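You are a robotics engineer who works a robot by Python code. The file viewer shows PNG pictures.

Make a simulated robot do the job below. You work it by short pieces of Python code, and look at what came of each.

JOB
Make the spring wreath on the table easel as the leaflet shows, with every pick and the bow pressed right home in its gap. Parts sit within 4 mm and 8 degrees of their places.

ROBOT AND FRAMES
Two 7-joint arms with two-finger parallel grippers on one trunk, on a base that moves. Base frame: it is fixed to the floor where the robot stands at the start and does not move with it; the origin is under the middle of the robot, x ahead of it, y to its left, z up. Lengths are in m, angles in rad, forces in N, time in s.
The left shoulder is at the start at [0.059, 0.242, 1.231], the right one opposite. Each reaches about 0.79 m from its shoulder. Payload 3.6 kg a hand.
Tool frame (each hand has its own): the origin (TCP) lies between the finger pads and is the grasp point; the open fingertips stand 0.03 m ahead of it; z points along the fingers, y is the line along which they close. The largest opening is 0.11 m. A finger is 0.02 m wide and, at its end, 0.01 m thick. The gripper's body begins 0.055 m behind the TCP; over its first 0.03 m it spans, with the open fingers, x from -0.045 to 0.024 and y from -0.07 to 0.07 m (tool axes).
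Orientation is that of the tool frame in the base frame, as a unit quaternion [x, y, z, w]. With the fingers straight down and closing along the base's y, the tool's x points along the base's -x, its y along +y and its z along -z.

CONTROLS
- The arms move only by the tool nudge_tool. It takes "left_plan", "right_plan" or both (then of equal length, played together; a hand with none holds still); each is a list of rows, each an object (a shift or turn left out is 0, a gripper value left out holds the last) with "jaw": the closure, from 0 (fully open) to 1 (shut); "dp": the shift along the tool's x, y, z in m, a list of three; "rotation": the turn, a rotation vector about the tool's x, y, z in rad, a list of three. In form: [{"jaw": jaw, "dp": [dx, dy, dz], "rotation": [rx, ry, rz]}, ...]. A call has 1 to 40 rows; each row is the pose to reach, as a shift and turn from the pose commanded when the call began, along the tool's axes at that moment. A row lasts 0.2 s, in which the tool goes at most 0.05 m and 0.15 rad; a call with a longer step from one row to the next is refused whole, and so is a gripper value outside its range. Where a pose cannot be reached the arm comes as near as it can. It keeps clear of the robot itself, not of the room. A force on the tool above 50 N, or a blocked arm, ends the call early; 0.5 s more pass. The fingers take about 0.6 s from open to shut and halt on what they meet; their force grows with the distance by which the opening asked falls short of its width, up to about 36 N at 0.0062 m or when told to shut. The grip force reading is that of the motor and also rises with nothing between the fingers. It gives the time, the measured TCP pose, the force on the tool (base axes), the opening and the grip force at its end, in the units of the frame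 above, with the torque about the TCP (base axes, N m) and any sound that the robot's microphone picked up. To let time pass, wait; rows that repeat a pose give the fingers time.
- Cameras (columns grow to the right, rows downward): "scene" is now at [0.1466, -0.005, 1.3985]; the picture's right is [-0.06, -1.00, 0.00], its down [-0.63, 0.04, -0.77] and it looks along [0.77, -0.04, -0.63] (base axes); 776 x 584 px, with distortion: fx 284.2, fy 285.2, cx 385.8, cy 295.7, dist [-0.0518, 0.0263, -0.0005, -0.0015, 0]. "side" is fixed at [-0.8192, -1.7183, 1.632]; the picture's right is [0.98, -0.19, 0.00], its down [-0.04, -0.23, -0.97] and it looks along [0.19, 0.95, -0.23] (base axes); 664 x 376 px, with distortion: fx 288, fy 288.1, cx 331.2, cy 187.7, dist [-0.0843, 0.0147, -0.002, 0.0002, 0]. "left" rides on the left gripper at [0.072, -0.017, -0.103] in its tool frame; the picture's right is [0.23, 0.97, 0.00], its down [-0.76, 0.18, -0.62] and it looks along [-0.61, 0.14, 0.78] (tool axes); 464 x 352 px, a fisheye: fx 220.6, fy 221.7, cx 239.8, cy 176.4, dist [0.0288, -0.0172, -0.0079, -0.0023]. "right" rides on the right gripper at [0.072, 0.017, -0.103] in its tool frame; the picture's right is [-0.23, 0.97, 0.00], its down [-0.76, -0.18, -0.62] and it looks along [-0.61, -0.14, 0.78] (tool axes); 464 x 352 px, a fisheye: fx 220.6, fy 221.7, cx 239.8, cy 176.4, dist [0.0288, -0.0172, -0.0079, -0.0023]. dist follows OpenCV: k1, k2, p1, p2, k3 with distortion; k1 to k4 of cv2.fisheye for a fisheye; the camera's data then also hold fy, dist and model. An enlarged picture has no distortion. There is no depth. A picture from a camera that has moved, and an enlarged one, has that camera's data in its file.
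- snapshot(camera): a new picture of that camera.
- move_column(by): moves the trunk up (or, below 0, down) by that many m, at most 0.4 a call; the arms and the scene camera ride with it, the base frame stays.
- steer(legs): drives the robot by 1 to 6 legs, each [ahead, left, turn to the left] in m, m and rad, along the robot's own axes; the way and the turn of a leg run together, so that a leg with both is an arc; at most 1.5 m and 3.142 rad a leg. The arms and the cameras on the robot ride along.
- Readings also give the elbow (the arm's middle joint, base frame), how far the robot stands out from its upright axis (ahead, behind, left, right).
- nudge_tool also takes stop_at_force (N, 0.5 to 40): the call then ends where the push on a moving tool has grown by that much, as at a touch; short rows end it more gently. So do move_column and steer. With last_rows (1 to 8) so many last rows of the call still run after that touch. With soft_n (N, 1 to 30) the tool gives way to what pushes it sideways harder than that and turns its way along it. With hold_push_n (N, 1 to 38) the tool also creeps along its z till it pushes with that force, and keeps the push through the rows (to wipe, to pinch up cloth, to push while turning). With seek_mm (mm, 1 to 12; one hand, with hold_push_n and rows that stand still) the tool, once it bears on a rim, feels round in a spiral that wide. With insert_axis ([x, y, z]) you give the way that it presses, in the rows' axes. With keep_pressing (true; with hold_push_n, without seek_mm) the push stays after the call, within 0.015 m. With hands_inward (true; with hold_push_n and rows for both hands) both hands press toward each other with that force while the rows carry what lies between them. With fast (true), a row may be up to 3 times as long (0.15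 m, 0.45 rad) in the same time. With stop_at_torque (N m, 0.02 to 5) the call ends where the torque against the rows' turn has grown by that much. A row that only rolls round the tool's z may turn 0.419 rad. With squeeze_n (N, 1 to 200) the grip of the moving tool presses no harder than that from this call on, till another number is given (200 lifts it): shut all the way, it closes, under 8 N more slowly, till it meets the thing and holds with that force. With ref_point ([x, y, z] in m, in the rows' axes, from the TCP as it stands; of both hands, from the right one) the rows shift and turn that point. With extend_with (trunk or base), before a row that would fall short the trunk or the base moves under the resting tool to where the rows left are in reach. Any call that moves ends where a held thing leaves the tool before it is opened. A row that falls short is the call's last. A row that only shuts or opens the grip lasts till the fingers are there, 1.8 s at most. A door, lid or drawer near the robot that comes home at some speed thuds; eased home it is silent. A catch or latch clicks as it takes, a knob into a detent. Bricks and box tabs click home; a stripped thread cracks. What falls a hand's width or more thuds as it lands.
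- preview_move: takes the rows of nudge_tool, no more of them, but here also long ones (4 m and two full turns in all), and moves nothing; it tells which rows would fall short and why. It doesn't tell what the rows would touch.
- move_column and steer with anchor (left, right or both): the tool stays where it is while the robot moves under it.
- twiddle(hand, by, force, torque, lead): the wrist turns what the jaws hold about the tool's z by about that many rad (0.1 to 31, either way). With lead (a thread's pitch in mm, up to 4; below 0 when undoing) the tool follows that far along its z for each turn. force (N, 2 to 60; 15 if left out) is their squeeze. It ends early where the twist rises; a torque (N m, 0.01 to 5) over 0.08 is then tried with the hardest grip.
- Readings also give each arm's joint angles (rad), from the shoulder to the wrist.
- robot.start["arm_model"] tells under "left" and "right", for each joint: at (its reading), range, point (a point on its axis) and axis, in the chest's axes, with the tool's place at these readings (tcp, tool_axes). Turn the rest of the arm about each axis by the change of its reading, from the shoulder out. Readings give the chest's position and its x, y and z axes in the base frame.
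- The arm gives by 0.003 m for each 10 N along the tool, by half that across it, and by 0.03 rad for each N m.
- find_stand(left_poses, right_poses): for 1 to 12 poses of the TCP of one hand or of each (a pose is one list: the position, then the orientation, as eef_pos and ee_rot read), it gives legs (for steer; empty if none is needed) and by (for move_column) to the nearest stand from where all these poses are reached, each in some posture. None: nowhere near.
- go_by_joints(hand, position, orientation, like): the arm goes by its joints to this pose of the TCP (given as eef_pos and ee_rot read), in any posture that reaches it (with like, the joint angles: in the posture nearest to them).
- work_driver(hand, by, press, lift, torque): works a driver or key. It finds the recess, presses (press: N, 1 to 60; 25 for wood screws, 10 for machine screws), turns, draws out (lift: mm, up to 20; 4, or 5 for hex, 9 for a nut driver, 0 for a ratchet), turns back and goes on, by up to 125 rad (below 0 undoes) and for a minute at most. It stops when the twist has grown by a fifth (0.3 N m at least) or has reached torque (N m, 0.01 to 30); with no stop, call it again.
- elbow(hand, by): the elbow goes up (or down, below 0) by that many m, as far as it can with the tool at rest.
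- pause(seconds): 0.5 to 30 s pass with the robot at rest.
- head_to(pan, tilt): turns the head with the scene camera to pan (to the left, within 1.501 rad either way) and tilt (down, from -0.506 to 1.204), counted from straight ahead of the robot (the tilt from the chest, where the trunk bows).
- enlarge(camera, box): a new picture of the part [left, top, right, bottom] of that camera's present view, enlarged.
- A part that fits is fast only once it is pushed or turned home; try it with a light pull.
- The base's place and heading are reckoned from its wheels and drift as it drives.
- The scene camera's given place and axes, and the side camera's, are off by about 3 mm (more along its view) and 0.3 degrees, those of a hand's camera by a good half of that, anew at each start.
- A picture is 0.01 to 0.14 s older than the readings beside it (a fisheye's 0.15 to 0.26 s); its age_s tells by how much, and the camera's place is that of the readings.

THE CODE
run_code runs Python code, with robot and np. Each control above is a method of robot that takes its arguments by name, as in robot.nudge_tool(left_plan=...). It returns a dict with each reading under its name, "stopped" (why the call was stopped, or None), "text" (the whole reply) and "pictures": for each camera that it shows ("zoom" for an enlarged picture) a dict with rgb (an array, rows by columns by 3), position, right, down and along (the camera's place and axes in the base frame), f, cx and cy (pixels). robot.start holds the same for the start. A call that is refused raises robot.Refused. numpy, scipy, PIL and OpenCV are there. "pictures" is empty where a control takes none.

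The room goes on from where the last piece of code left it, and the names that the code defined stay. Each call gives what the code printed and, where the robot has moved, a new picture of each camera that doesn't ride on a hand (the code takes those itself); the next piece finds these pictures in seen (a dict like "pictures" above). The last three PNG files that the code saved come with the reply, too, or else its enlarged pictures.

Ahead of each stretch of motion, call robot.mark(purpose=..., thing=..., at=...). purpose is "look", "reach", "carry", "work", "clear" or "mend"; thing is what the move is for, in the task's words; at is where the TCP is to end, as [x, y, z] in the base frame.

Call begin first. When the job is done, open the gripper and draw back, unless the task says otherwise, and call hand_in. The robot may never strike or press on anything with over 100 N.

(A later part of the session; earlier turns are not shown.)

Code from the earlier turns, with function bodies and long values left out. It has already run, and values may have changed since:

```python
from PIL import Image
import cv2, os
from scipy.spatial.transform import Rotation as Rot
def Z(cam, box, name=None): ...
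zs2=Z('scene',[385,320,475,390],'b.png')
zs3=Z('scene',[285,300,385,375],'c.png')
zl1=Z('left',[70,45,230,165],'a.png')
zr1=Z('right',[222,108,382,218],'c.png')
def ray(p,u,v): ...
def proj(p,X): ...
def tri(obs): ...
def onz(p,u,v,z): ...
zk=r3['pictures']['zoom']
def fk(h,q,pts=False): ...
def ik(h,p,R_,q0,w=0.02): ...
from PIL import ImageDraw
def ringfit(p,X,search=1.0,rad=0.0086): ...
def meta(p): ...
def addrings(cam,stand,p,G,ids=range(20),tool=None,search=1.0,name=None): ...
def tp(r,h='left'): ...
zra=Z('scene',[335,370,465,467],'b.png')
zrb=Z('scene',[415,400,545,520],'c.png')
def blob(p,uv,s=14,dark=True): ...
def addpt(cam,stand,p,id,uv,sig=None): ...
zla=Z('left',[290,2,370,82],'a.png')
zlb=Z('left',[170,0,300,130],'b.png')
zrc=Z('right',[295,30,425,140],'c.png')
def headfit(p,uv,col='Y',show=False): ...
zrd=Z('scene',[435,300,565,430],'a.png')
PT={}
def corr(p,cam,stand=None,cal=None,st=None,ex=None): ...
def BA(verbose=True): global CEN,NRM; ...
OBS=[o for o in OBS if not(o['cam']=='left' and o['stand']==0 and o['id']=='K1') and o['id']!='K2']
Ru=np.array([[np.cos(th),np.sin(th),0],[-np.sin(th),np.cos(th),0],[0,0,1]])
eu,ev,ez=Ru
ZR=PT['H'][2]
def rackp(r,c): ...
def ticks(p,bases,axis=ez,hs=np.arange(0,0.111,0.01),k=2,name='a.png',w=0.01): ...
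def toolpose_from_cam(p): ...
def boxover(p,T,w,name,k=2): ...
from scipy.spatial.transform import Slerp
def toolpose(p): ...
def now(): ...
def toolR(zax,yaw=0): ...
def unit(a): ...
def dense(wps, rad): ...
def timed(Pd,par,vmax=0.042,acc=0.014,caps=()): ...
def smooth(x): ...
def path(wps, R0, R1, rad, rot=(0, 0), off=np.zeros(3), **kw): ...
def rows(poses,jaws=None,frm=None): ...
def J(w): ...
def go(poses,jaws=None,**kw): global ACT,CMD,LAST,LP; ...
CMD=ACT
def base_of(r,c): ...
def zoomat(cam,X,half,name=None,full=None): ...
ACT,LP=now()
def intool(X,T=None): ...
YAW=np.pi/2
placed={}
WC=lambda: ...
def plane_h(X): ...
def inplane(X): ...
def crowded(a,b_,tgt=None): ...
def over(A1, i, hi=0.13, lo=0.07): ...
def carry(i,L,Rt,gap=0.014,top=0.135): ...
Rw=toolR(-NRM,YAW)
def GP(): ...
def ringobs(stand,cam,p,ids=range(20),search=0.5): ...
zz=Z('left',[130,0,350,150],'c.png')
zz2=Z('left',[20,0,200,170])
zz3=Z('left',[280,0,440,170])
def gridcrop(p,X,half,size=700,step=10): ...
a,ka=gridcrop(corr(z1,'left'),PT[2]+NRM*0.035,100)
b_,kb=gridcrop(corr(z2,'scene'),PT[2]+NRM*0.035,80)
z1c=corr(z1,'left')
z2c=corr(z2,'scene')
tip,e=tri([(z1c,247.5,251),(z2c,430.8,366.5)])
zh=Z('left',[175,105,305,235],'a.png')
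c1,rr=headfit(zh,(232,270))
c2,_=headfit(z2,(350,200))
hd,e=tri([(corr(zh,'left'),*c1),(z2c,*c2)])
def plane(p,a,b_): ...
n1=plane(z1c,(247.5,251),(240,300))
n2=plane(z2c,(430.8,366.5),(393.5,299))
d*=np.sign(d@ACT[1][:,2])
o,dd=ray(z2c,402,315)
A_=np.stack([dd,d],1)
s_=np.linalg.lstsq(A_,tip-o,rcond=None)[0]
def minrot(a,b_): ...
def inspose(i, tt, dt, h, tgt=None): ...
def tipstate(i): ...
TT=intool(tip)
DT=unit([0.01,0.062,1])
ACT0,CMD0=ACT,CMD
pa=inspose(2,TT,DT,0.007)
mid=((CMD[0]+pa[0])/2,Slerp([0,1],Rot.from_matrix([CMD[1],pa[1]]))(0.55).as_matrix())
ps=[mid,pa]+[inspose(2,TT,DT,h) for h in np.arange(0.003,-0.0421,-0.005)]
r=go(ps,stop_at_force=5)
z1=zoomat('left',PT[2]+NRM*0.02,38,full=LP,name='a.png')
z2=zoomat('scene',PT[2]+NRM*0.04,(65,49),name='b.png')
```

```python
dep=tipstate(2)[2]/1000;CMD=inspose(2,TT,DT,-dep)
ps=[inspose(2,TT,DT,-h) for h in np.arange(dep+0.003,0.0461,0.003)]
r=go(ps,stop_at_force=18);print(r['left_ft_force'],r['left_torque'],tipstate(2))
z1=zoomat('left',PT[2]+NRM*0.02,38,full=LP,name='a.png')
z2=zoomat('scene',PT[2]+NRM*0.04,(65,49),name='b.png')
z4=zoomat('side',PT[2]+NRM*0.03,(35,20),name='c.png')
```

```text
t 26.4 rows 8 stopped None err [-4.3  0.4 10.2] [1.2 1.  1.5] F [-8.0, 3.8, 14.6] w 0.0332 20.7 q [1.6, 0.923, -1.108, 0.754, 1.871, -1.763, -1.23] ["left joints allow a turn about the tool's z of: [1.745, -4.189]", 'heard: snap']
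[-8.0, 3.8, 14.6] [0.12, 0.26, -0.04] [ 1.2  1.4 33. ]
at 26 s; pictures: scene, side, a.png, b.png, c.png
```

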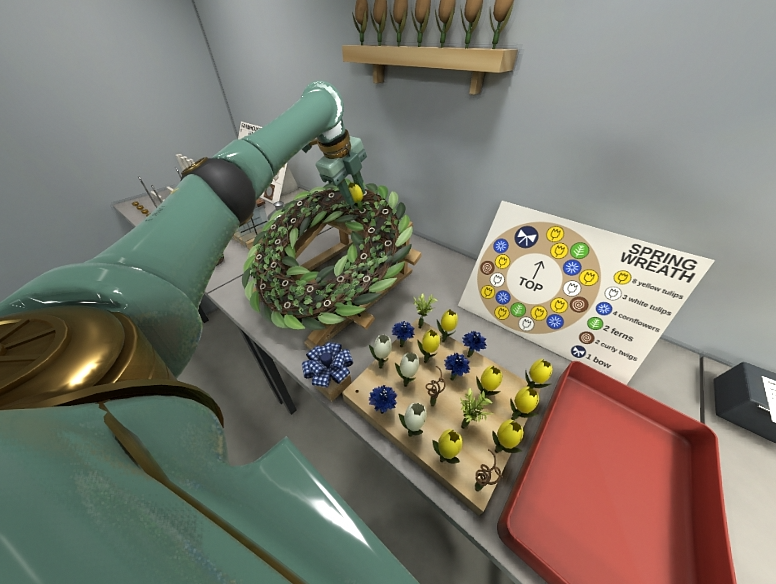

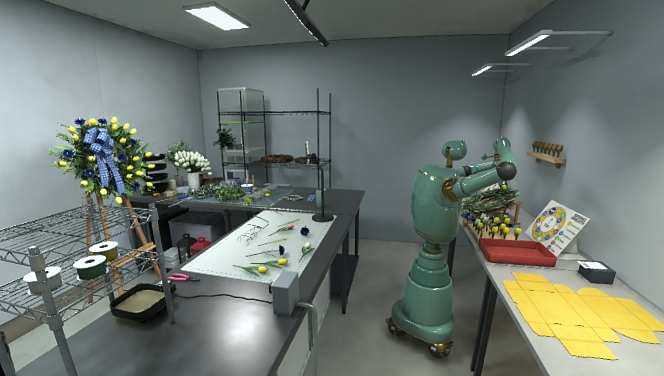

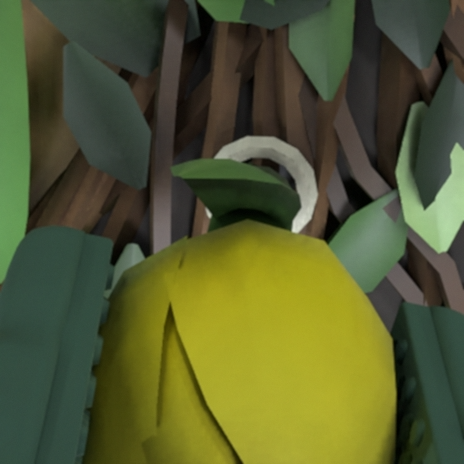

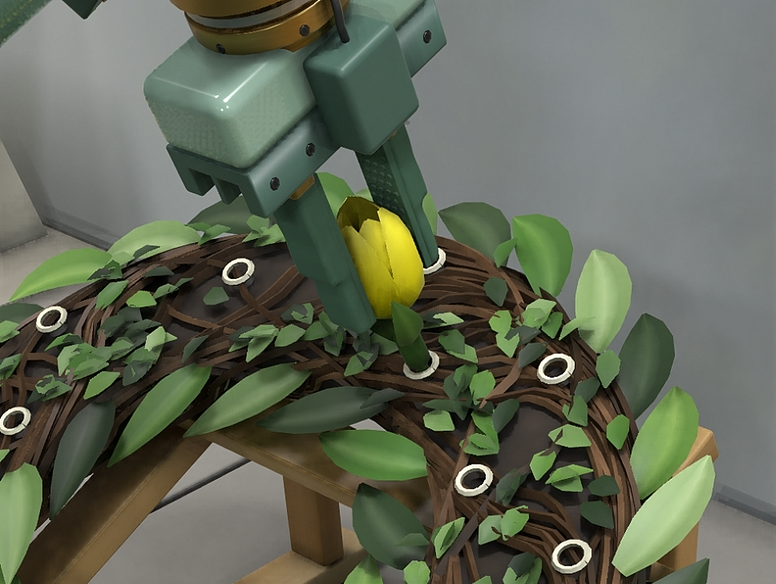

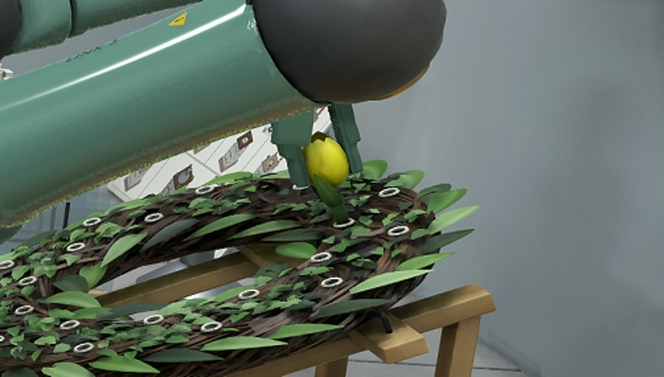

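```python
def collarview(i,name=None,half=45):
    z=zoomat('scene',PT[i]+NRM*0.03,(65,49));zc=corr(z,'scene');im,(u0,v0,k)=gridcrop(zc,PT[i]+NRM*0.012,half,size=540,step=1000);dr=ImageDraw.Draw(im)
    s=unit(np.cross(NRM,PT[i]-zc['position']))
    for h in(0,0.01,0.02,0.03,0.04):
        a=(proj(zc,np.array([PT[i]+NRM*h-s*0.011,PT[i]+NRM*h-s*0.0065,PT[i]+NRM*h+s*0.0065,PT[i]+NRM*h+s*0.011]))-[u0,v0]+.5)*k
        dr.line([tuple(a[0]),tuple(a[1])],fill='red');dr.line([tuple(a[2]),tuple(a[3])],fill='red')
    if name: im.save(name)
    return im
v1=collarview(2)
CMD=ps[-1]
ps=[inspose(2,TT,DT,-h) for h in(0.047,0.0495)]
r=go(ps);print(tipstate(2))
v2=collarview(2)
Image.fromarray(np.hstack([np.array(v1),np.array(v2)])).save('a.png')
```

```text
t 27.1 rows 2 stopped None err [-7.   0.1 12. ] [ 1.  -0.6  2.9] F [-10.0, 4.7, 20.0] w 0.0333 20.2 q [1.599, 0.918, -1.107, 0.74, 1.868, -1.758, -1.241] ["left joints allow a turn about the tool's z of: [1.745, -4.363]"]
[ 0.9 -0.1 34.4]
at 27 s; pictures: scene, side, a.png
```

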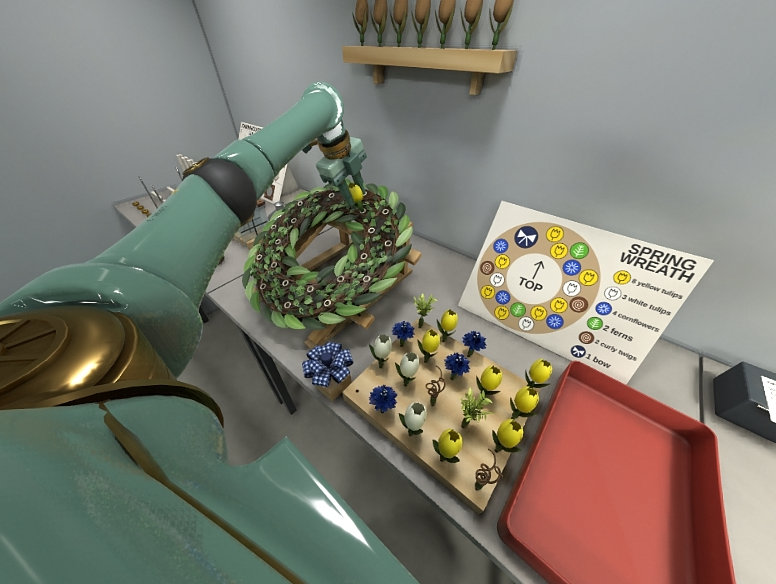

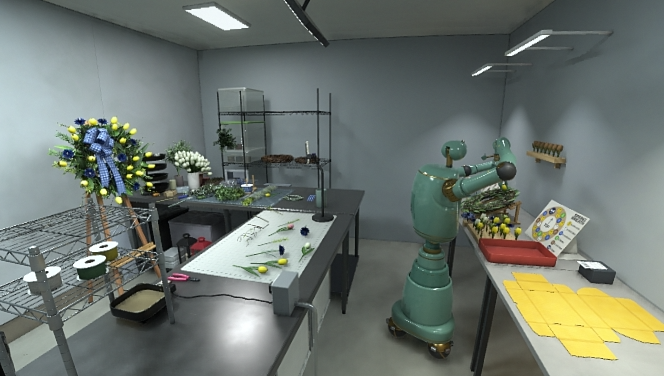

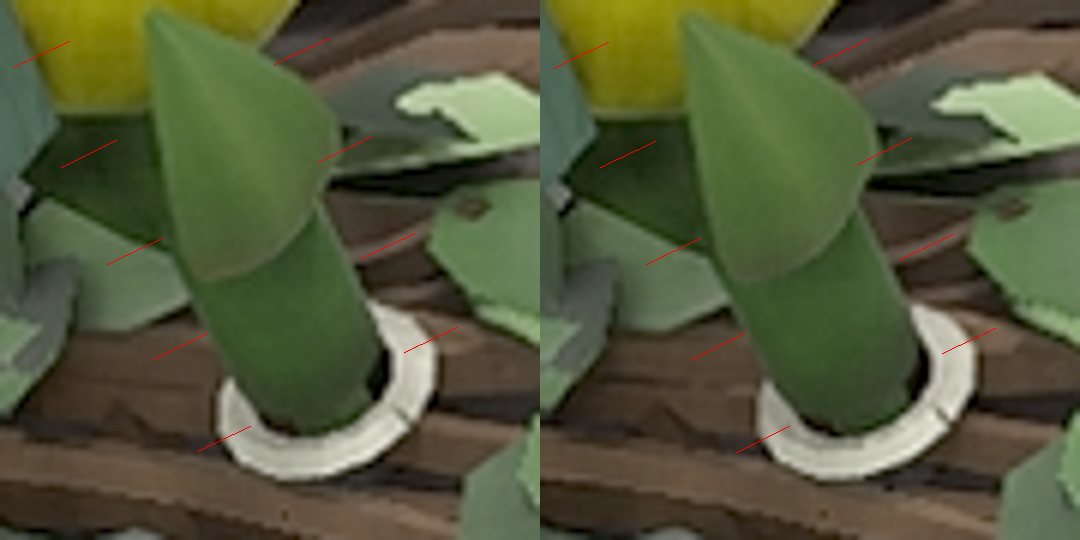

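```python
ps=[inspose(2,TT,DT,-h) for h in(0.042,0.034,0.0295,0.0295)]
r=go(ps);print(tipstate(2),np.array(r['left_ft_force'])@NRM)
SB=robot.snapshot(camera='scene')['pictures']['scene']
zt1=zoomat('scene',rackp(1,2.5)+ez*0.06,(65,49),name='a.png')
zt2=zoomat('right',rackp(1,2.5)+ez*0.06,38,name='b.png')
zt3=zoomat('right',rackp(0,4)+ez*0.06,38)
zt4=zoomat('side',rackp(1,2.5)+ez*0.06,(30,17),name='c.png')
```

```text
t 28.1 rows 4 stopped None err [-0.1 -0.2 -2.2] [0.9 5.5 1.4] F [0.3, -0.8, -7.2] w 0.0332 20.3 q [1.6, 0.944, -1.103, 0.794, 1.88, -1.785, -1.201] ["left joints allow a turn about the tool's z of: [1.745, -4.189]"]
[ 0.5 -0.3 30.1] -6.822309909324732
at 28 s; pictures: scene, side, a.png, b.png, c.png
```

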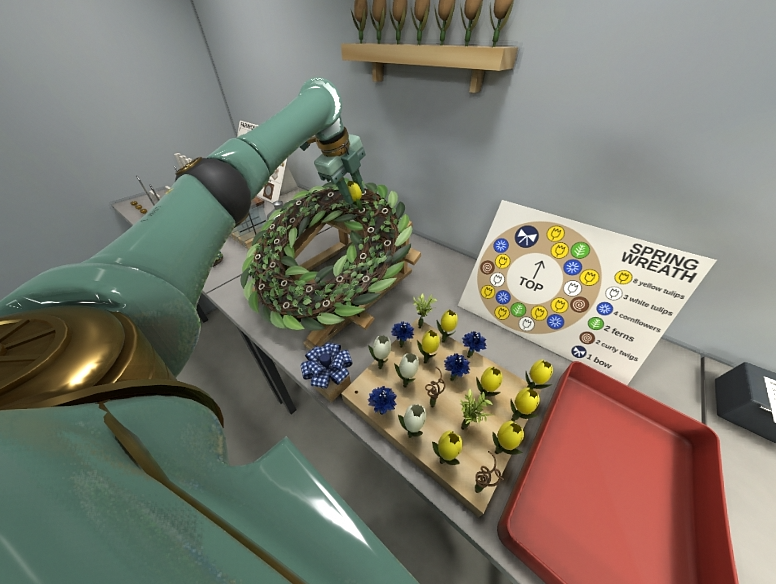

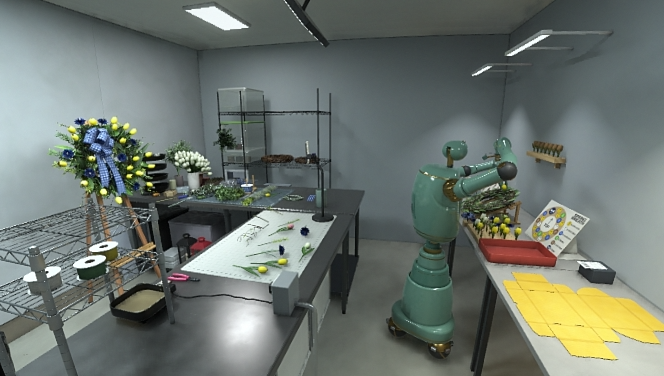

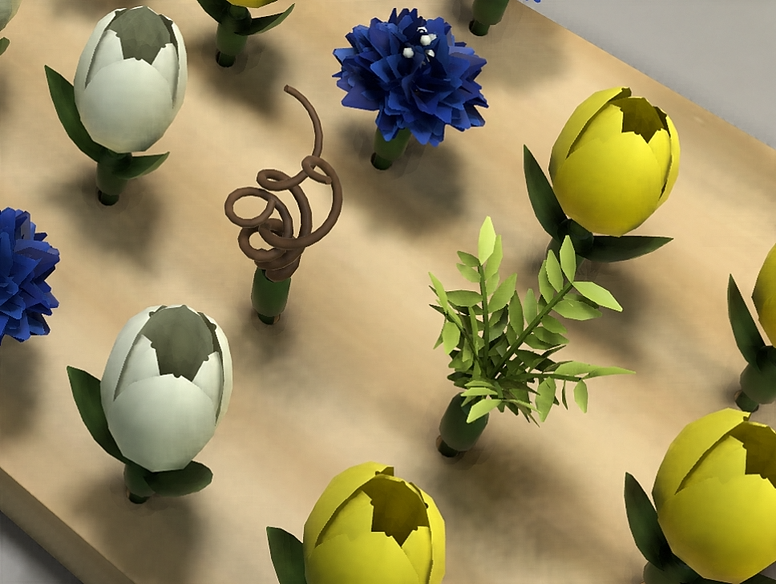

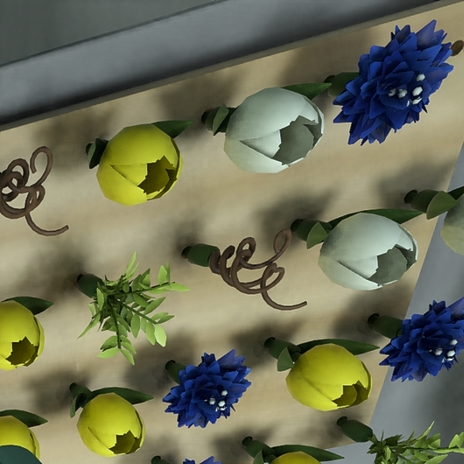

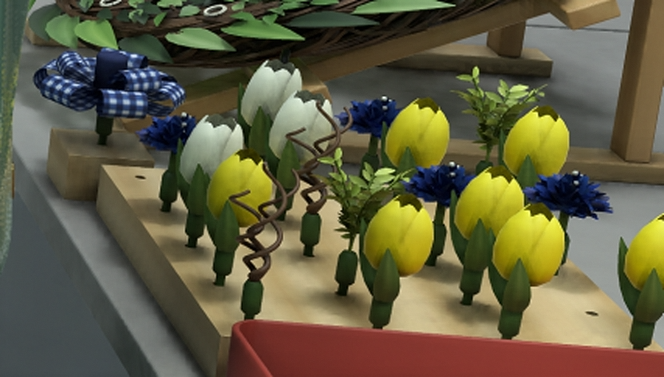

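```python
v3=collarview(2)
Image.fromarray(np.hstack([np.array(v2),np.array(v3)])).save('a.png')
views=[('left',1,zlb),('scene',1,zt1),('right',1,zt2),('scene',0,zk),('side',1,zt4),('left',0,zl1),('right',0,zr1)]
def sheet(X,views,half=0.06,size=400):
    ims=[];ks=[]
    for cam,st,p in views:
        pc=corr(p,cam,st);h=int(pc['f']*half/((X-pc['position'])@pc['along']));im,k=gridcrop(pc,X,h,size=size,step=10 if h<60 else 20);ims.append(np.array(im));ks.append(k)
    while len(ims)%4: ims.append(np.zeros_like(ims[0]))
    return Image.fromarray(np.vstack([np.hstack(ims[i:i+4]) for i in range(0,len(ims),4)])),ks
im,ksT=sheet(rackp(1,2)+ez*0.065,views,size=450);im.save('b.png')
im,ksF=sheet(rackp(1,3)+ez*0.065,views,size=450);im.save('c.png');print(ksT,ksF)
```

```text
[(236, 99, 2.5280898876404496), (100, 26, 1.1780104712041886), (145, 169, 2.295918367346939), (352, 172, 2.4725274725274726), (233, 78, 2.586206896551724), (231, 279, 4.411764705882353), (124, 209, 4.326923076923077)] [(135, 69, 2.4725274725274726), (284, 151, 1.1083743842364533), (29, 200, 2.34375), (452, 196, 2.4193548387096775), (262, 111, 2.5), (168, 242, 4.166666666666667), (65, 199, 4.245283018867925)]
at 28 s; pictures: a.png, b.png, c.png
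```

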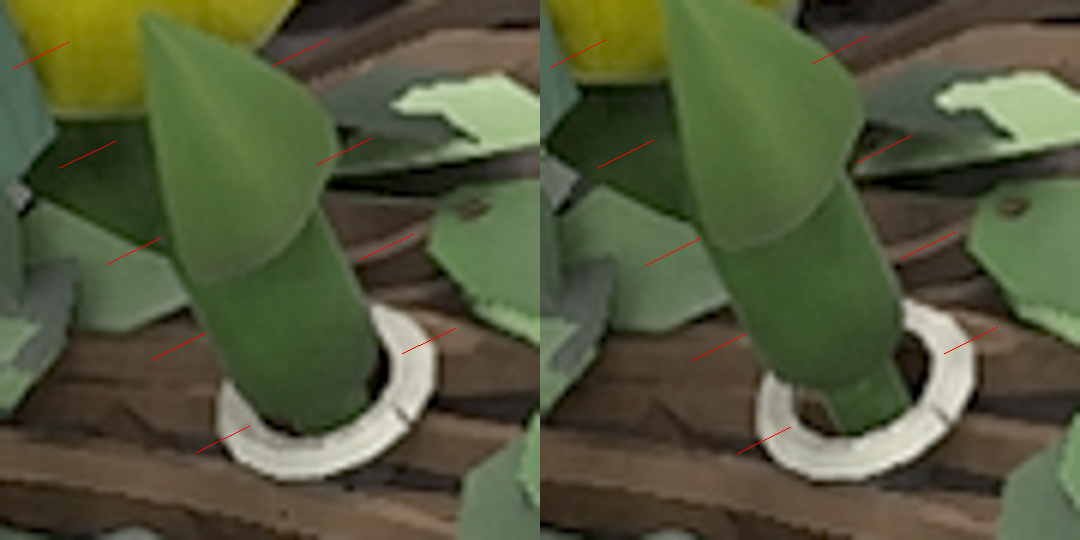

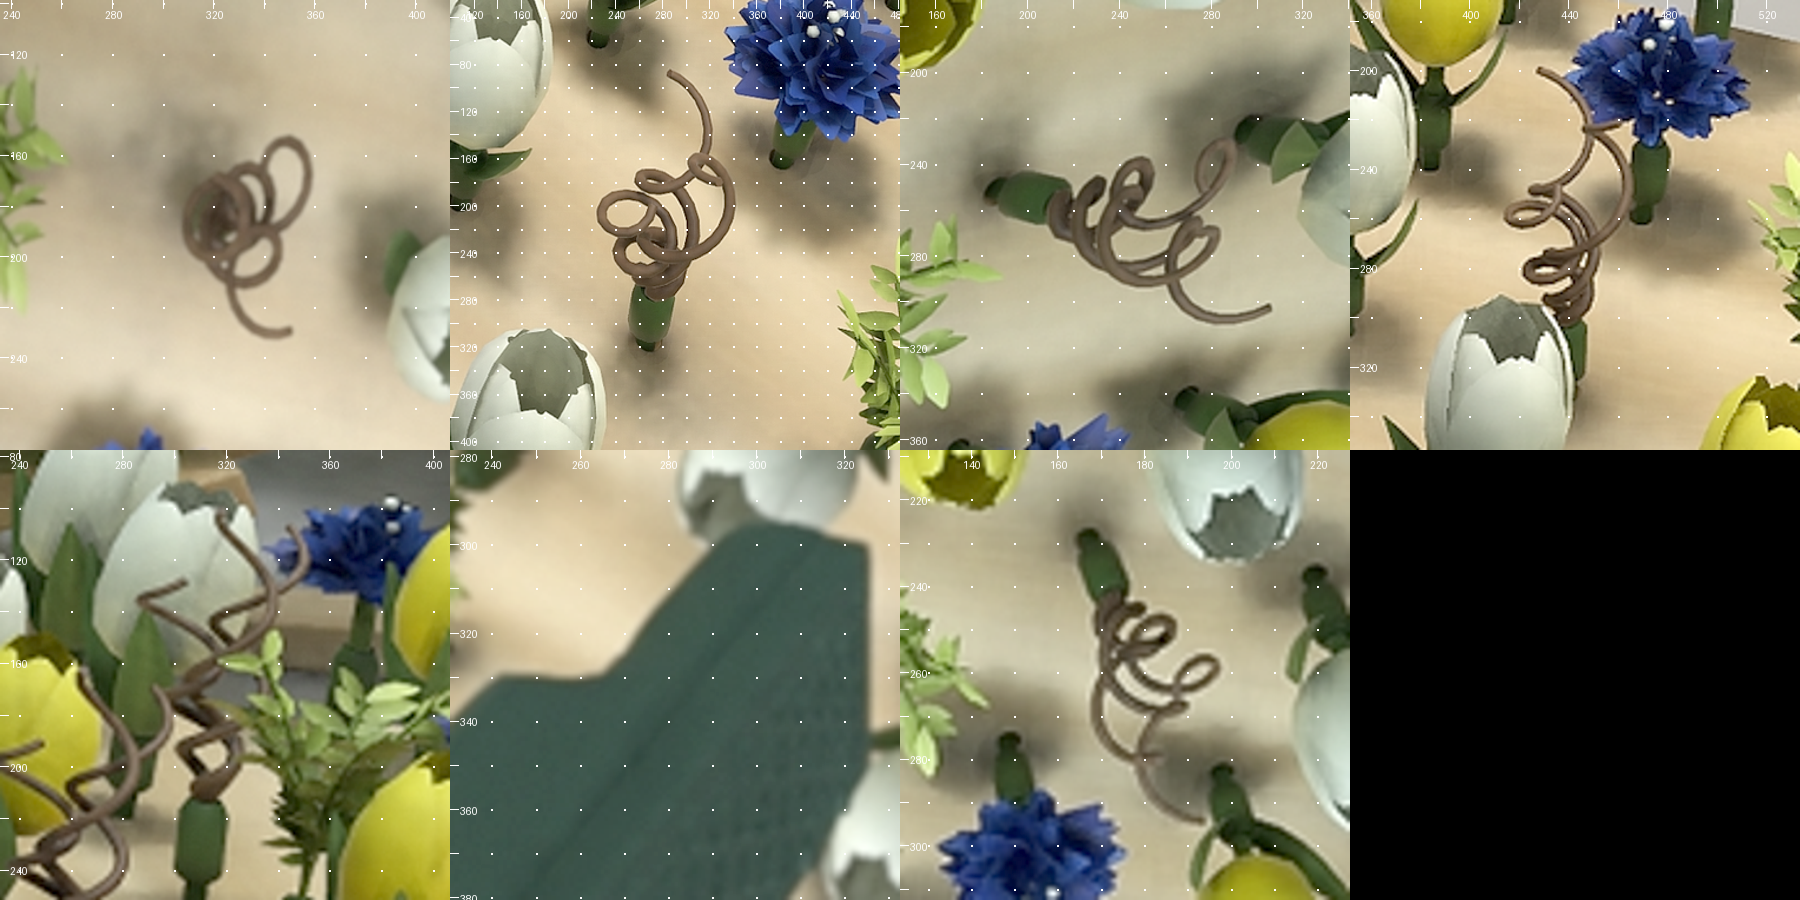

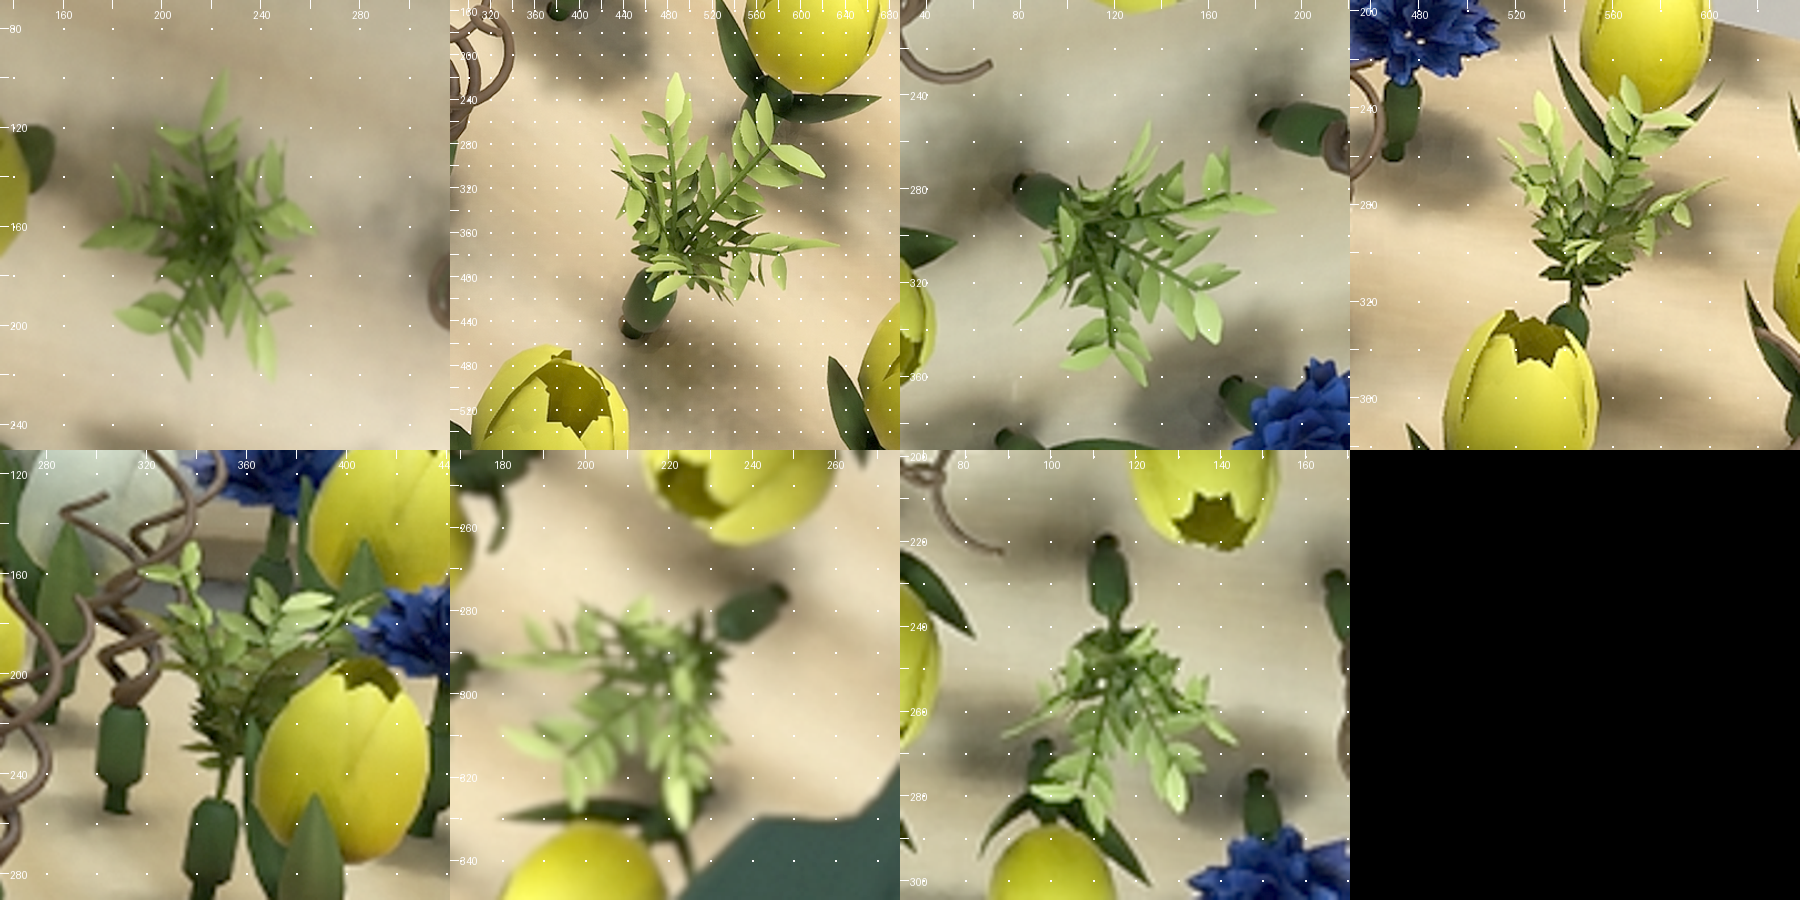

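```python
robot.mark(purpose='mend',thing='yellow tulip',at=[float(x) for x in inspose(2,TT,DT,-0.035)[0]])
ps=[inspose(2,TT,DT,-h) for h in(0.034,0.039,0.043,0.0465,0.0465)]
r=go(ps);print(tipstate(2),np.array(r['left_ft_force'])@NRM)
v3=collarview(2)
ps=[inspose(2,TT,DT,-h) for h in(0.042,0.039,0.039,0.039)]
robot.mark(purpose='clear',thing='yellow tulip',at=[float(x) for x in inspose(2,TT,DT,0.03)[0]])
r=go(ps,[None,None,J(0.052),J(0.052)]);print(tipstate(2),np.array(r['left_ft_force'])@NRM)
v4=collarview(2)
Image.fromarray(np.hstack([np.array(v2),np.array(v3),np.array(v4)])).save('a.png')
```

```text
t 29.2 rows 5 stopped None err [-5.9  0.7 10.1] [2.9 0.  4. ] F [-7.1, 3.6, 16.0] w 0.0332 20.3 q [1.592, 0.925, -1.098, 0.757, 1.862, -1.761, -1.23] ["left joints allow a turn about the tool's z of: [1.745, -4.189]"]
[ 1.8  0.  33.6] 17.84981106557614
t 30.5 rows 4 stopped None err [ 0.  -0.2  1.4] [ 3.1  1.1 -7.8] F [-0.4, -0.3, 0.1] w 0.0522 0.1 q [1.59, 0.929, -1.096, 0.768, 1.866, -1.765, -1.23] ["left joints allow a turn about the tool's z of: [1.745, -4.189]"]
[ 0.3  1.8 36.4] 0.19049855361764256
at 30 s; pictures: scene, side, a.png
```

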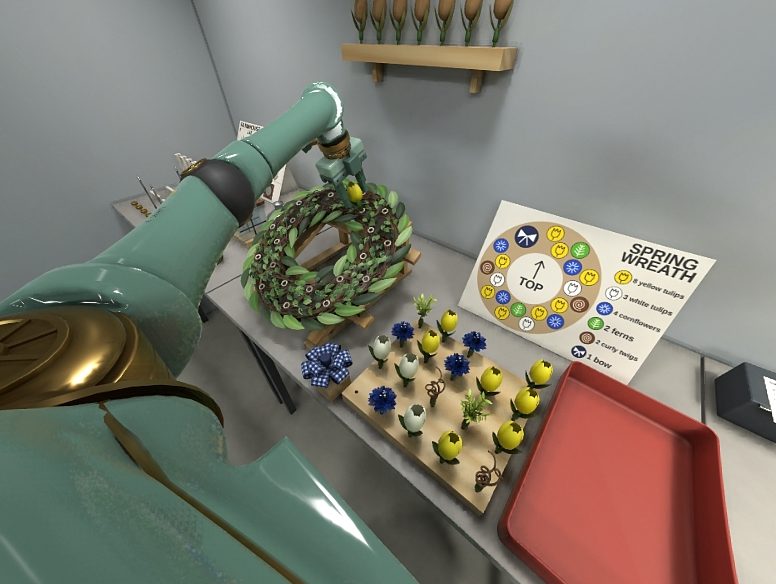

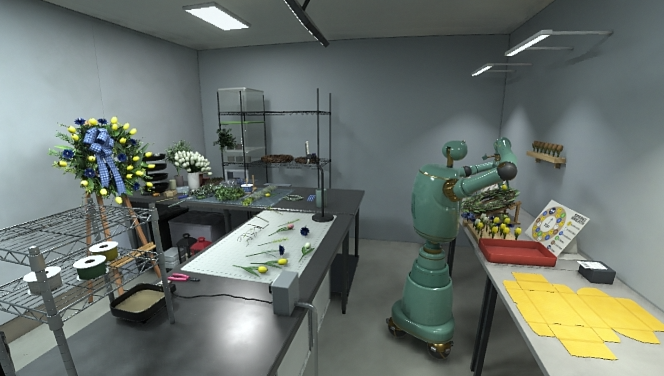

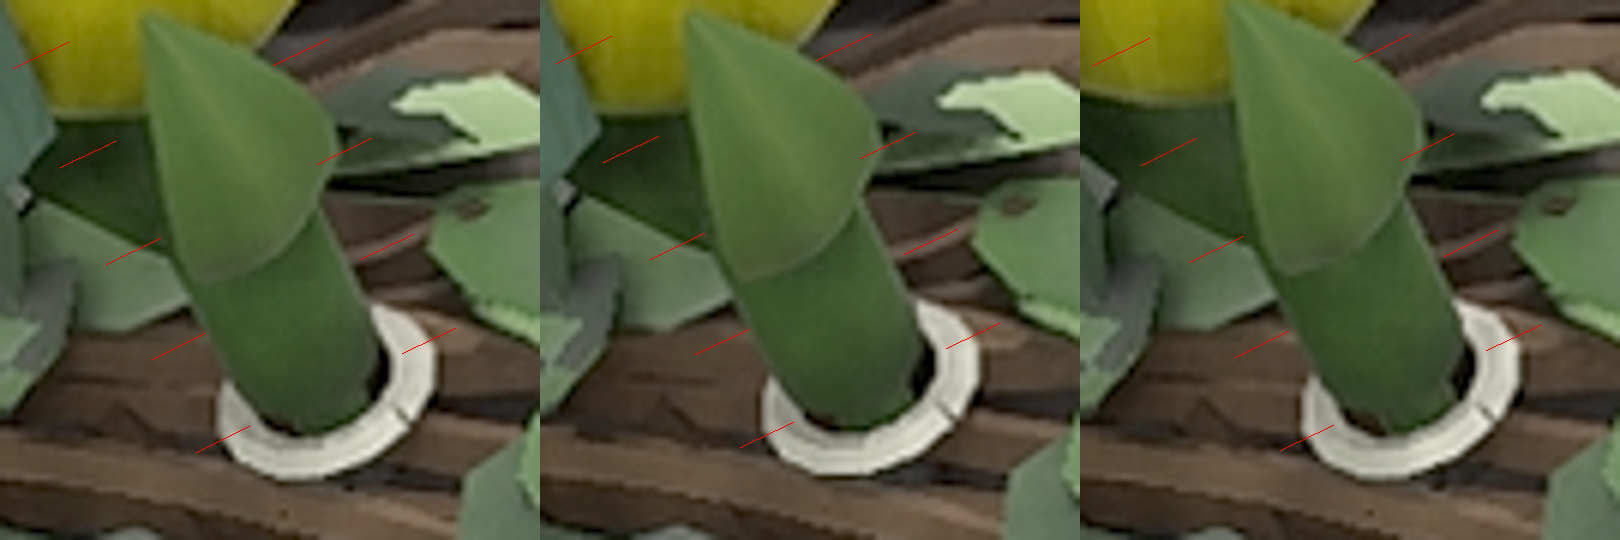

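```python
placed[2]='Y';removed={(3,3)}
from scipy.spatial import ConvexHull
def mask(p,kind):
    hsv=cv2.cvtColor(p['rgb'],cv2.COLOR_RGB2HSV).astype(int);R_,G_,B_=[p['rgb'][...,i].astype(float) for i in range(3)]
    if kind=='F': m=(G_>R_*1.06)&(hsv[...,1]>75)
    else: m=(R_>G_*1.17)&(hsv[...,2]<165)
    return m.astype(np.uint8)
def carve(b0,kind,views,dil=0.0009,miss=0):
    g=np.stack(np.meshgrid(np.arange(-45,46),np.arange(-45,46),np.arange(5,120),indexing='ij'),-1).reshape(-1,3)*0.001
    X=b0+g@Ru;cnt=np.zeros(len(X),int)
    for cam,st,p in views:
        pc=corr(p,cam,st);r_=pc['f']*dil/((b0-pc['position'])@pc['along']);dt=cv2.distanceTransform(1-mask(p,kind),cv2.DIST_L2,3)
        uv=np.round(proj(pc,X)).astype(int);h,w=dt.shape;ins=(uv[:,0]>=0)&(uv[:,0]<w)&(uv[:,1]>=0)&(uv[:,1]<h)
        bad=np.zeros(len(X),bool);bad[ins]=dt[uv[ins,1],uv[ins,0]]>r_;cnt+=bad
    return g[cnt<=miss]
VF=carve(base_of(1,3),'F',[('left',1,zlb),('scene',1,zt1),('right',1,zt2),('scene',0,zs2),('right',0,zr1),('left',0,zl1)])
VT=carve(base_of(1,2),'T',[('left',1,zlb),('scene',1,zt1),('right',1,zt2),('right',0,zr1)])
VT=VT[VT[:,2]>0.03]
def plot3(V,size=450):
    ims=[]
    for a,b_,c_,o in[(1,0,2,(0,0)),(0,2,1,(0,0.06)),(1,2,0,(0,0.06))]:
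        im=Image.new('RGB',(size,size),'white');dr=ImageDraw.Draw(im);k=size/0.12
        for t in np.arange(-0.06,0.061,0.01):
            dr.line([size/2+t*k,0,size/2+t*k,size],fill=(150,150,150) if abs(t)<1e-6 else (225,225,225));dr.line([0,size/2+t*k,size,size/2+t*k],fill=(150,150,150) if abs(t)<1e-6 else (225,225,225))
        for v in V[np.argsort(V[:,c_])]:
            t=(v[c_]-V[:,c_].min())/np.ptp(V[:,c_]);x=size/2+(v[a]-o[0])*k*(-1 if a==1 else 1);y=size/2-(v[b_]-o[1])*k
            dr.rectangle([x-2,y-2,x+2,y+2],fill=(int(255*t),int(160*(1-abs(2*t-1))),int(255*(1-t))))
        ims.append(np.array(im))
    return np.hstack(ims)
print(len(VF),len(VT));Image.fromarray(np.vstack([plot3(VF),plot3(VT)])).save('a.png')
```

```text
38325 6128
at 30 s; pictures: a.png
```

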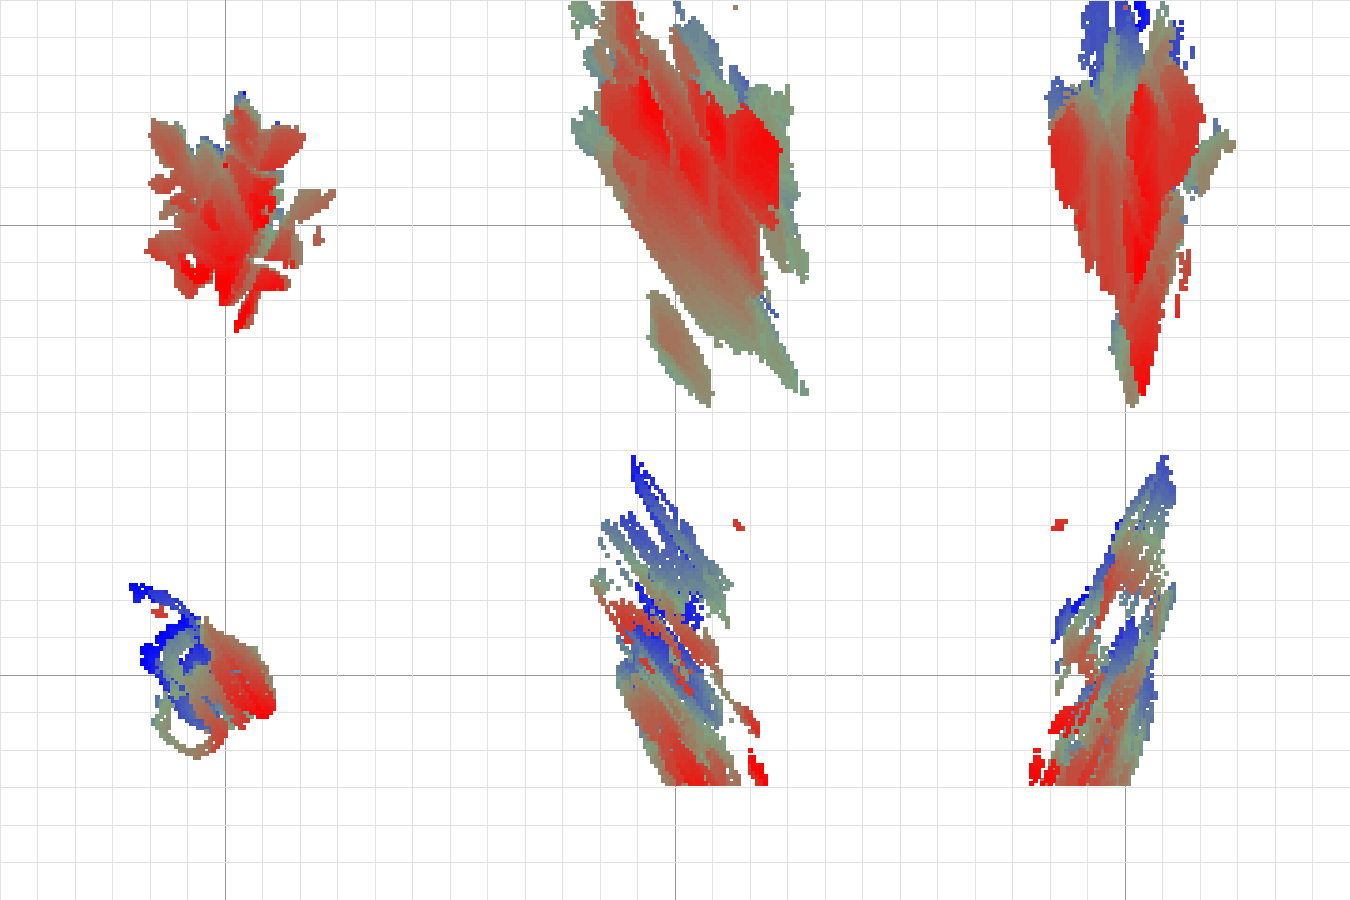

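```python
cL=corr(zlb,'left',1);cS=corr(zt1,'scene',1);cR=corr(zt2,'right',1);cK=corr(zk,'scene',0);cD=corr(zt4,'side');cS2=corr(zs2,'scene',0)
def rel(X,b0): return np.round(Ru@(X-b0)*1000,1)
bF=base_of(1,3);bT=base_of(1,2)
for nm,ob in {'A':[(cL,260,162),(cR,189,289),(cS,429,272),(cK,513,253)],'A2':[(cL,260,162),(cS,488,216),(cR,189,289)],
 'B':[(cL,245,222),(cS,488,216),(cR,163,346),(cK,533,233)],'B2':[(cL,245,222),(cR,163,346)],'A3':[(cL,260,162),(cR,189,289)],
 'C':[(cL,211,222),(cR,133,364),(cS,568,236),(cK,565,227)],'Cs':[(cL,180,195),(cR,97,357),(cS,622,309),(cK,594,244)],
 'D':[(cL,167,168),(cR,77,338),(cS,634,373),(cK,608,269)],'E':[(cL,226,97),(cR,135,252),(cS,467,421),(cK,545,304)]}.items():
    X,e=tri(ob);print(nm,rel(X,bF),e,proj(cD,X))
for nm,ob in {'s1':[(cL,351,230),(cR,306,303),(cS,287,88),(cK,428,199)],'s1d':[(cS,287,88),(cD,345,107)],'s2':[(cS,330,180),(cK,462,221),(cD,318,102)],'s3':[(cK,437,251),(cD,305,129)]}.items():
    X,e=tri(ob);print(nm,rel(X,bT),e,proj(cD,X),proj(cL,X))
zf=zoomat('scene',base_of(3,0)+ez*0.06,(65,49));zf2=zoomat('side',base_of(3,0)+ez*0.06,(30,17));zf3=zoomat('right',base_of(3,0)+ez*0.06,38)
im,ks=sheet(base_of(3,0)+ez*0.065,[('scene',1,zf),('side',1,zf2),('right',1,zf3),('scene',0,zk)],size=450);im.save('a.png')
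```

```text
A [-4.9 23.2 93.9] [1.1, 0.3, 0.6, 0.6] [[339.9924 148.3365]]
A2 [ -4.7  16.5 119.9] [5.2, 8.7, 9.5] [[348.6022 114.7776]]
B [28.8 19.  82.9] [1.1, 0.9, 0.8, 1.2] [[395.573  169.9089]]
B2 [29.  19.4 81.7] [0.9, 0.9] [[395.4226 171.378 ]]
A3 [-5.1 22.1 95.7] [0.1, 0.1] [[340.5108 146.4066]]
C [32.7 -1.9 91.2] [0.5, 0.6, 0.1, 0.4] [[414.5856 169.5642]]
Cs [ 22.9 -23.4  90.9] [0.6, 1.2, 0.7, 1.5] [[409.3471 180.6348]]
D [ 11.1 -34.3  84.2] [0.3, 0.5, 0.3, 0.3] [[393.6744 194.8651]]
E [-29.8  -4.2  82.3] [0.6, 0.9, 0.3, 0.8] [[309.6856 176.4462]]
s1 [ 16.1  18.3 102. ] [0.5, 0.6, 0.4, 0.4] [[345.5943 107.6695]] [[350.3422 230.6058]]
s1d [ 15.5  17.9 102.6] [0.1, 0.1] [[344.9007 107.0359]] [[350.1803 229.4304]]
s2 [-10.5 -11.1 114.7] [0.4, 0.4, 0.7] [[318.9322 101.5117]] [[320.64   167.8598]]
s3 [-13.3   2.4  89.2] [1.3, 1.3] [[303.422  130.1579]] [[338.7078 166.9405]]
at 30 s; pictures: a.png
```

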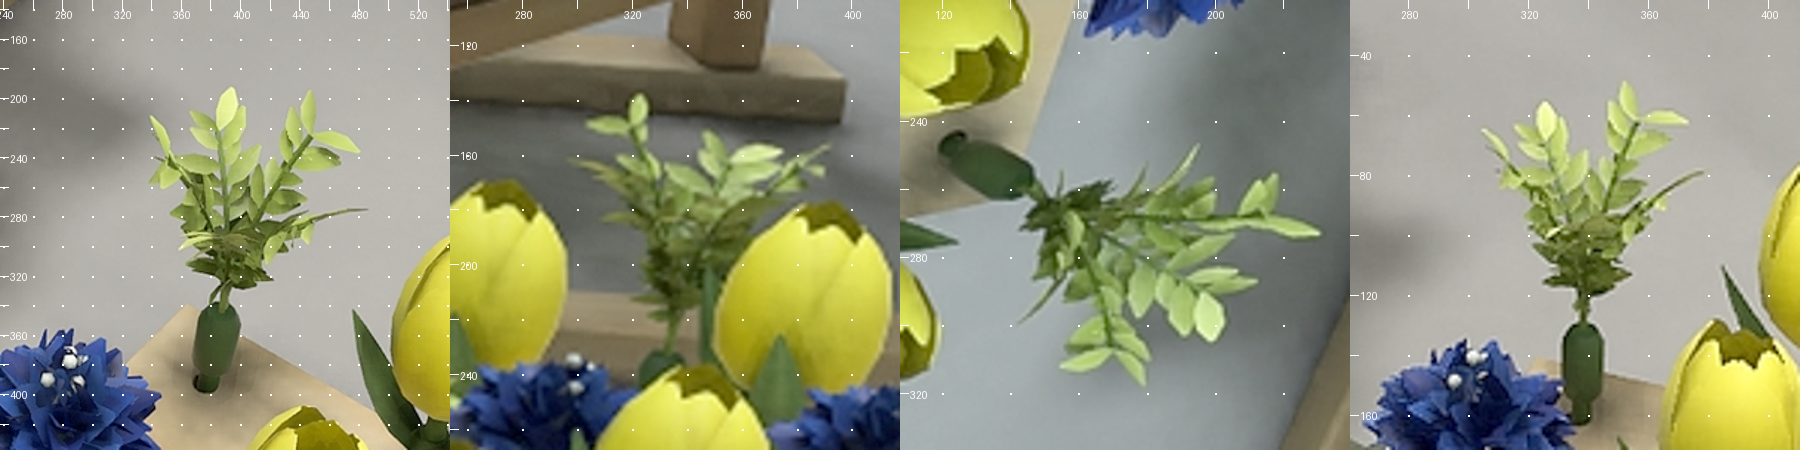

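```python
RK={(3,0):'F',(3,1):'Y',(3,2):'C',(3,3):'Y',(3,4):'Y',(2,0):'C',(2,1):'Y',(2,2):'C',(2,3):'Y',(2,4):'Y',(1,0):'W',(1,1):'W',(1,2):'T',(1,3):'F',(1,4):'Y',(0,1):'C',(0,2):'W',(0,3):'Y',(0,4):'T'}
def seg(p,kind):
    hsv=cv2.cvtColor(p['rgb'],cv2.COLOR_RGB2HSV).astype(int);R_,G_,B_=[p['rgb'][...,i].astype(float) for i in range(3)]
    if kind=='Y': m=(hsv[...,0]>=23)&(hsv[...,0]<=36)&(hsv[...,1]>150)&(hsv[...,2]>40)
    elif kind=='C': m=(B_>R_*1.5+4)&(B_>G_*1.25+3)
    else: m=(hsv[...,1]<62)&(G_>=R_-1)&(G_>B_+2)&(hsv[...,2]>55)
    m=cv2.morphologyEx(m.astype(np.uint8),cv2.MORPH_CLOSE,np.ones((3,3)));return cv2.morphologyEx(m,cv2.MORPH_OPEN,np.ones((3,3)))
def headpx(pc,X,kind):
    uv=proj(pc,X)[0];h,w=pc['rgb'].shape[:2];dep=(X-pc['position'])@pc['along'];r_=pc['f']*0.0225/dep
    if not(r_<uv[0]<w-r_ and r_<uv[1]<h-r_): return None
    m=seg(pc,kind);cs,_=cv2.findContours(m,cv2.RETR_EXTERNAL,cv2.CHAIN_APPROX_NONE)
    if not cs: return None
    c_=max(cs,key=lambda c:cv2.pointPolygonTest(cv2.convexHull(c),(float(uv[0]),float(uv[1])),True));hh=cv2.convexHull(c_);M=cv2.moments(hh)
    if M['m00']<10: return None
    cosv=dep/np.linalg.norm(X-pc['position']);ratio=np.sqrt(M['m00']/np.pi*cosv)/r_;c0=np.array([M['m10'],M['m01']])/M['m00']
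    if not(0.72<ratio<1.08) or np.linalg.norm(c0-uv)>0.35*r_ or cv2.contourArea(c_)/M['m00']<(0.7 if kind=='C' else 0.9): return None
    return c0
HEAD={}
pics=[cL,cS,cR,cK,cS2,corr(zra,'scene',1),corr(zrb,'scene',1),corr(zrd,'scene',1),corr(zla,'left',1),corr(zrc,'right',1),corr(zl1,'left',0),corr(zr1,'right',0),corr(zs3,'scene',0)]
for rc,kd in RK.items():
    if kd in'FT' or rc in removed: continue
    X=base_of(*rc)+(eu*0.003+ez*(0.058 if kd=='C' else 0.07));ob=[(pc,*c0) for pc in pics for c0 in[headpx(pc,X,kd)] if c0 is not None]
    if len(ob)>=2:
        X,e=tri(ob);HEAD[rc]=X;print(rc,kd,rel(X,base_of(*rc)),e)
    else: print(rc,kd,len(ob))
print(rel(PT['H'],np.zeros(3)),ZR)
```

```text
(3, 1) Y [ 3.6 -1.4 69.9] [0.5, 0.4, 0.8, 1.2, 1.4]
(3, 2) C [ 1.3 -1.  55.4] [0.5, 0.6, 0.3, 0.8]
(3, 4) Y [ 1.9 -0.9 72.6] [0.5, 0.4, 0.8]
(2, 0) C [ 0.7 -1.  56.6] [0.4, 0.8, 0.4]
(2, 1) Y [ 5.1 -1.2 69.6] [0.7, 1.2, 0.8, 0.3, 0.5, 0.8]
(2, 2) C [ 0.8 -1.  55.2] [0.4, 0.2, 1.1, 0.2, 0.3, 0.4, 1.0]
(2, 3) Y [ 4.8 -1.4 69.3] [0.7, 0.4, 1.3, 0.4, 0.1, 0.7, 0.5]
(2, 4) Y [ 3.4 -0.8 71.2] [0.6, 0.9, 0.8, 0.6]
(1, 0) W [ 4.9 -0.3 74.9] [0.7, 0.7]
(1, 1) W [ 5.3 -1.4 74.7] [0.5, 1.9, 0.6, 1.4, 1.0, 1.4]
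(1, 4) Y [ 4.1 -1.2 69.9] [0.5, 0.6, 0.1, 0.6, 0.9, 0.7]
(0, 1) C [ 1.4 -1.3 54.8] [0.3, 1.7, 1.8, 1.0, 5.2, 1.1]
(0, 2) W [ 4.  -0.3 72.2] [0.5, 0.8, 0.4, 0.6, 0.4]
(0, 3) Y [ 4.3 -0.7 69.2] [0.9, 0.4, 0.4, 0.2, 0.1, 0.1, 0.7, 0.8]
[540.3 311.1 851.4] 0.8520516254496308
at 30 s; pictures: none, as the robot has not moved
```

```python
ZR=PT['H'][2]
HOFF={'Y':(0.0043,-0.0011,0.070),'W':(0.0047,-0.0007,0.073),'C':(0.001,-0.001,0.0555),'F':(0.002,-0.003,0.086),'T':(0.002,0.002,0.09)}
def head_of(rc): return base_of(*rc)+np.array(HOFF[RK[rc]])@Ru
def fetchpath(i,g,Rg,top=0.135,hi=0.135):
    off=np.array([0,0,0.03]);t0=CMD[0]+CMD[1]@off;t1=g+Rg@off;A1=np.r_[t1[:2],ZR+top]
    w=[t0]+over(A1,i,hi=hi,lo=hi)[::-1]+[t1]
    rad=[(0.05,0.07)]+[0.08]*(len(w)-4)+[(0.07,0.045)]
    return path(w,CMD[1],Rg,rad,rot=(0.07,0.07),off=off,caps=[(0,0.02,0.018),(-0.04,0,0.018)],vmax=0.042)
def stepok(ps):
    pp=[CMD]+list(ps)
    return round(max(np.linalg.norm(a[0]-b_[0]) for a,b_ in zip(pp,pp[1:])),4),round(max(Rot.from_matrix(a[1].T@b_[1]).magnitude() for a,b_ in zip(pp,pp[1:])),3)
def fetch(i,rc,tipz,opening,thing,yaw=YAW,w0=0.052,dxy=(0,0),show=False,hi=0.135):
    global RC,GP_
    h=head_of(rc)+eu*dxy[0]+ev*dxy[1];g=np.r_[h[:2],ZR+tipz+0.03];Rg=toolR(-ez,yaw);ps=fetchpath(i,g,Rg,hi=hi);N=len(ps)
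    if show: print(np.array([Ru@(p_+R_[:,2]*0.03) for p_,R_ in ps]))
    pv=robot.preview_move(left_plan=rows(ps))['text']
    if not pv.startswith('every'): print(pv,stepok(ps));return False
    robot.mark(purpose='reach',thing=thing,at=[float(x) for x in g]);RC=rc;GP_=g
    r=go(ps,[J(w0) if k<6 else J(opening) for k in range(N)]);print('elbow',Ru@np.array(r['left_elbow']));return r['stopped'] is None
fetch(2,(3,2),0.040,0.062,'cornflower',show=True)
z1=zoomat('left',head_of(RC),75,full=LP,name='a.png')
z2=zoomat('scene',head_of(RC),(65,49),name='b.png')
print(intool(head_of(RC))*1000)
```

```text
[[0.8446 0.5868 1.087 ]
 [0.837  0.5866 1.1027]
 [0.8249 0.5849 1.1273]
 [0.81   0.5608 1.152 ]
 [0.8026 0.5216 1.1572]
 [0.7984 0.4814 1.1555]
 [0.7942 0.4412 1.1534]
 [0.7902 0.4017 1.1462]
 [0.7863 0.3639 1.1323]
 [0.7827 0.3291 1.1122]
 [0.7794 0.2973 1.0873]
 [0.7762 0.266  1.0618]
 [0.7729 0.2347 1.0364]
 [0.7698 0.2047 1.0095]
 [0.7675 0.1824 0.9783]
 [0.7666 0.1737 0.9497]
 [0.7666 0.1732 0.9287]
 [0.7666 0.1732 0.9113]
 [0.7666 0.1732 0.8969]
 [0.7666 0.1732 0.8914]]
t 34.7 rows 20 stopped None err [-0.8 -0.2 -1.7] [ 3.8 -2.8 -0.7] F [-0.4, 0.2, 0.4] w 0.0621 0.1 q [1.367, 0.463, -1.471, 1.375, 1.854, -1.778, -0.094] ["left joints allow a turn about the tool's z of: [2.967, -3.142]"]
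elbow [0.5694 0.3828 1.1441]
[ 0.1236  0.7996 12.7921]
at 35 s; pictures: scene, side, a.png, b.png
```

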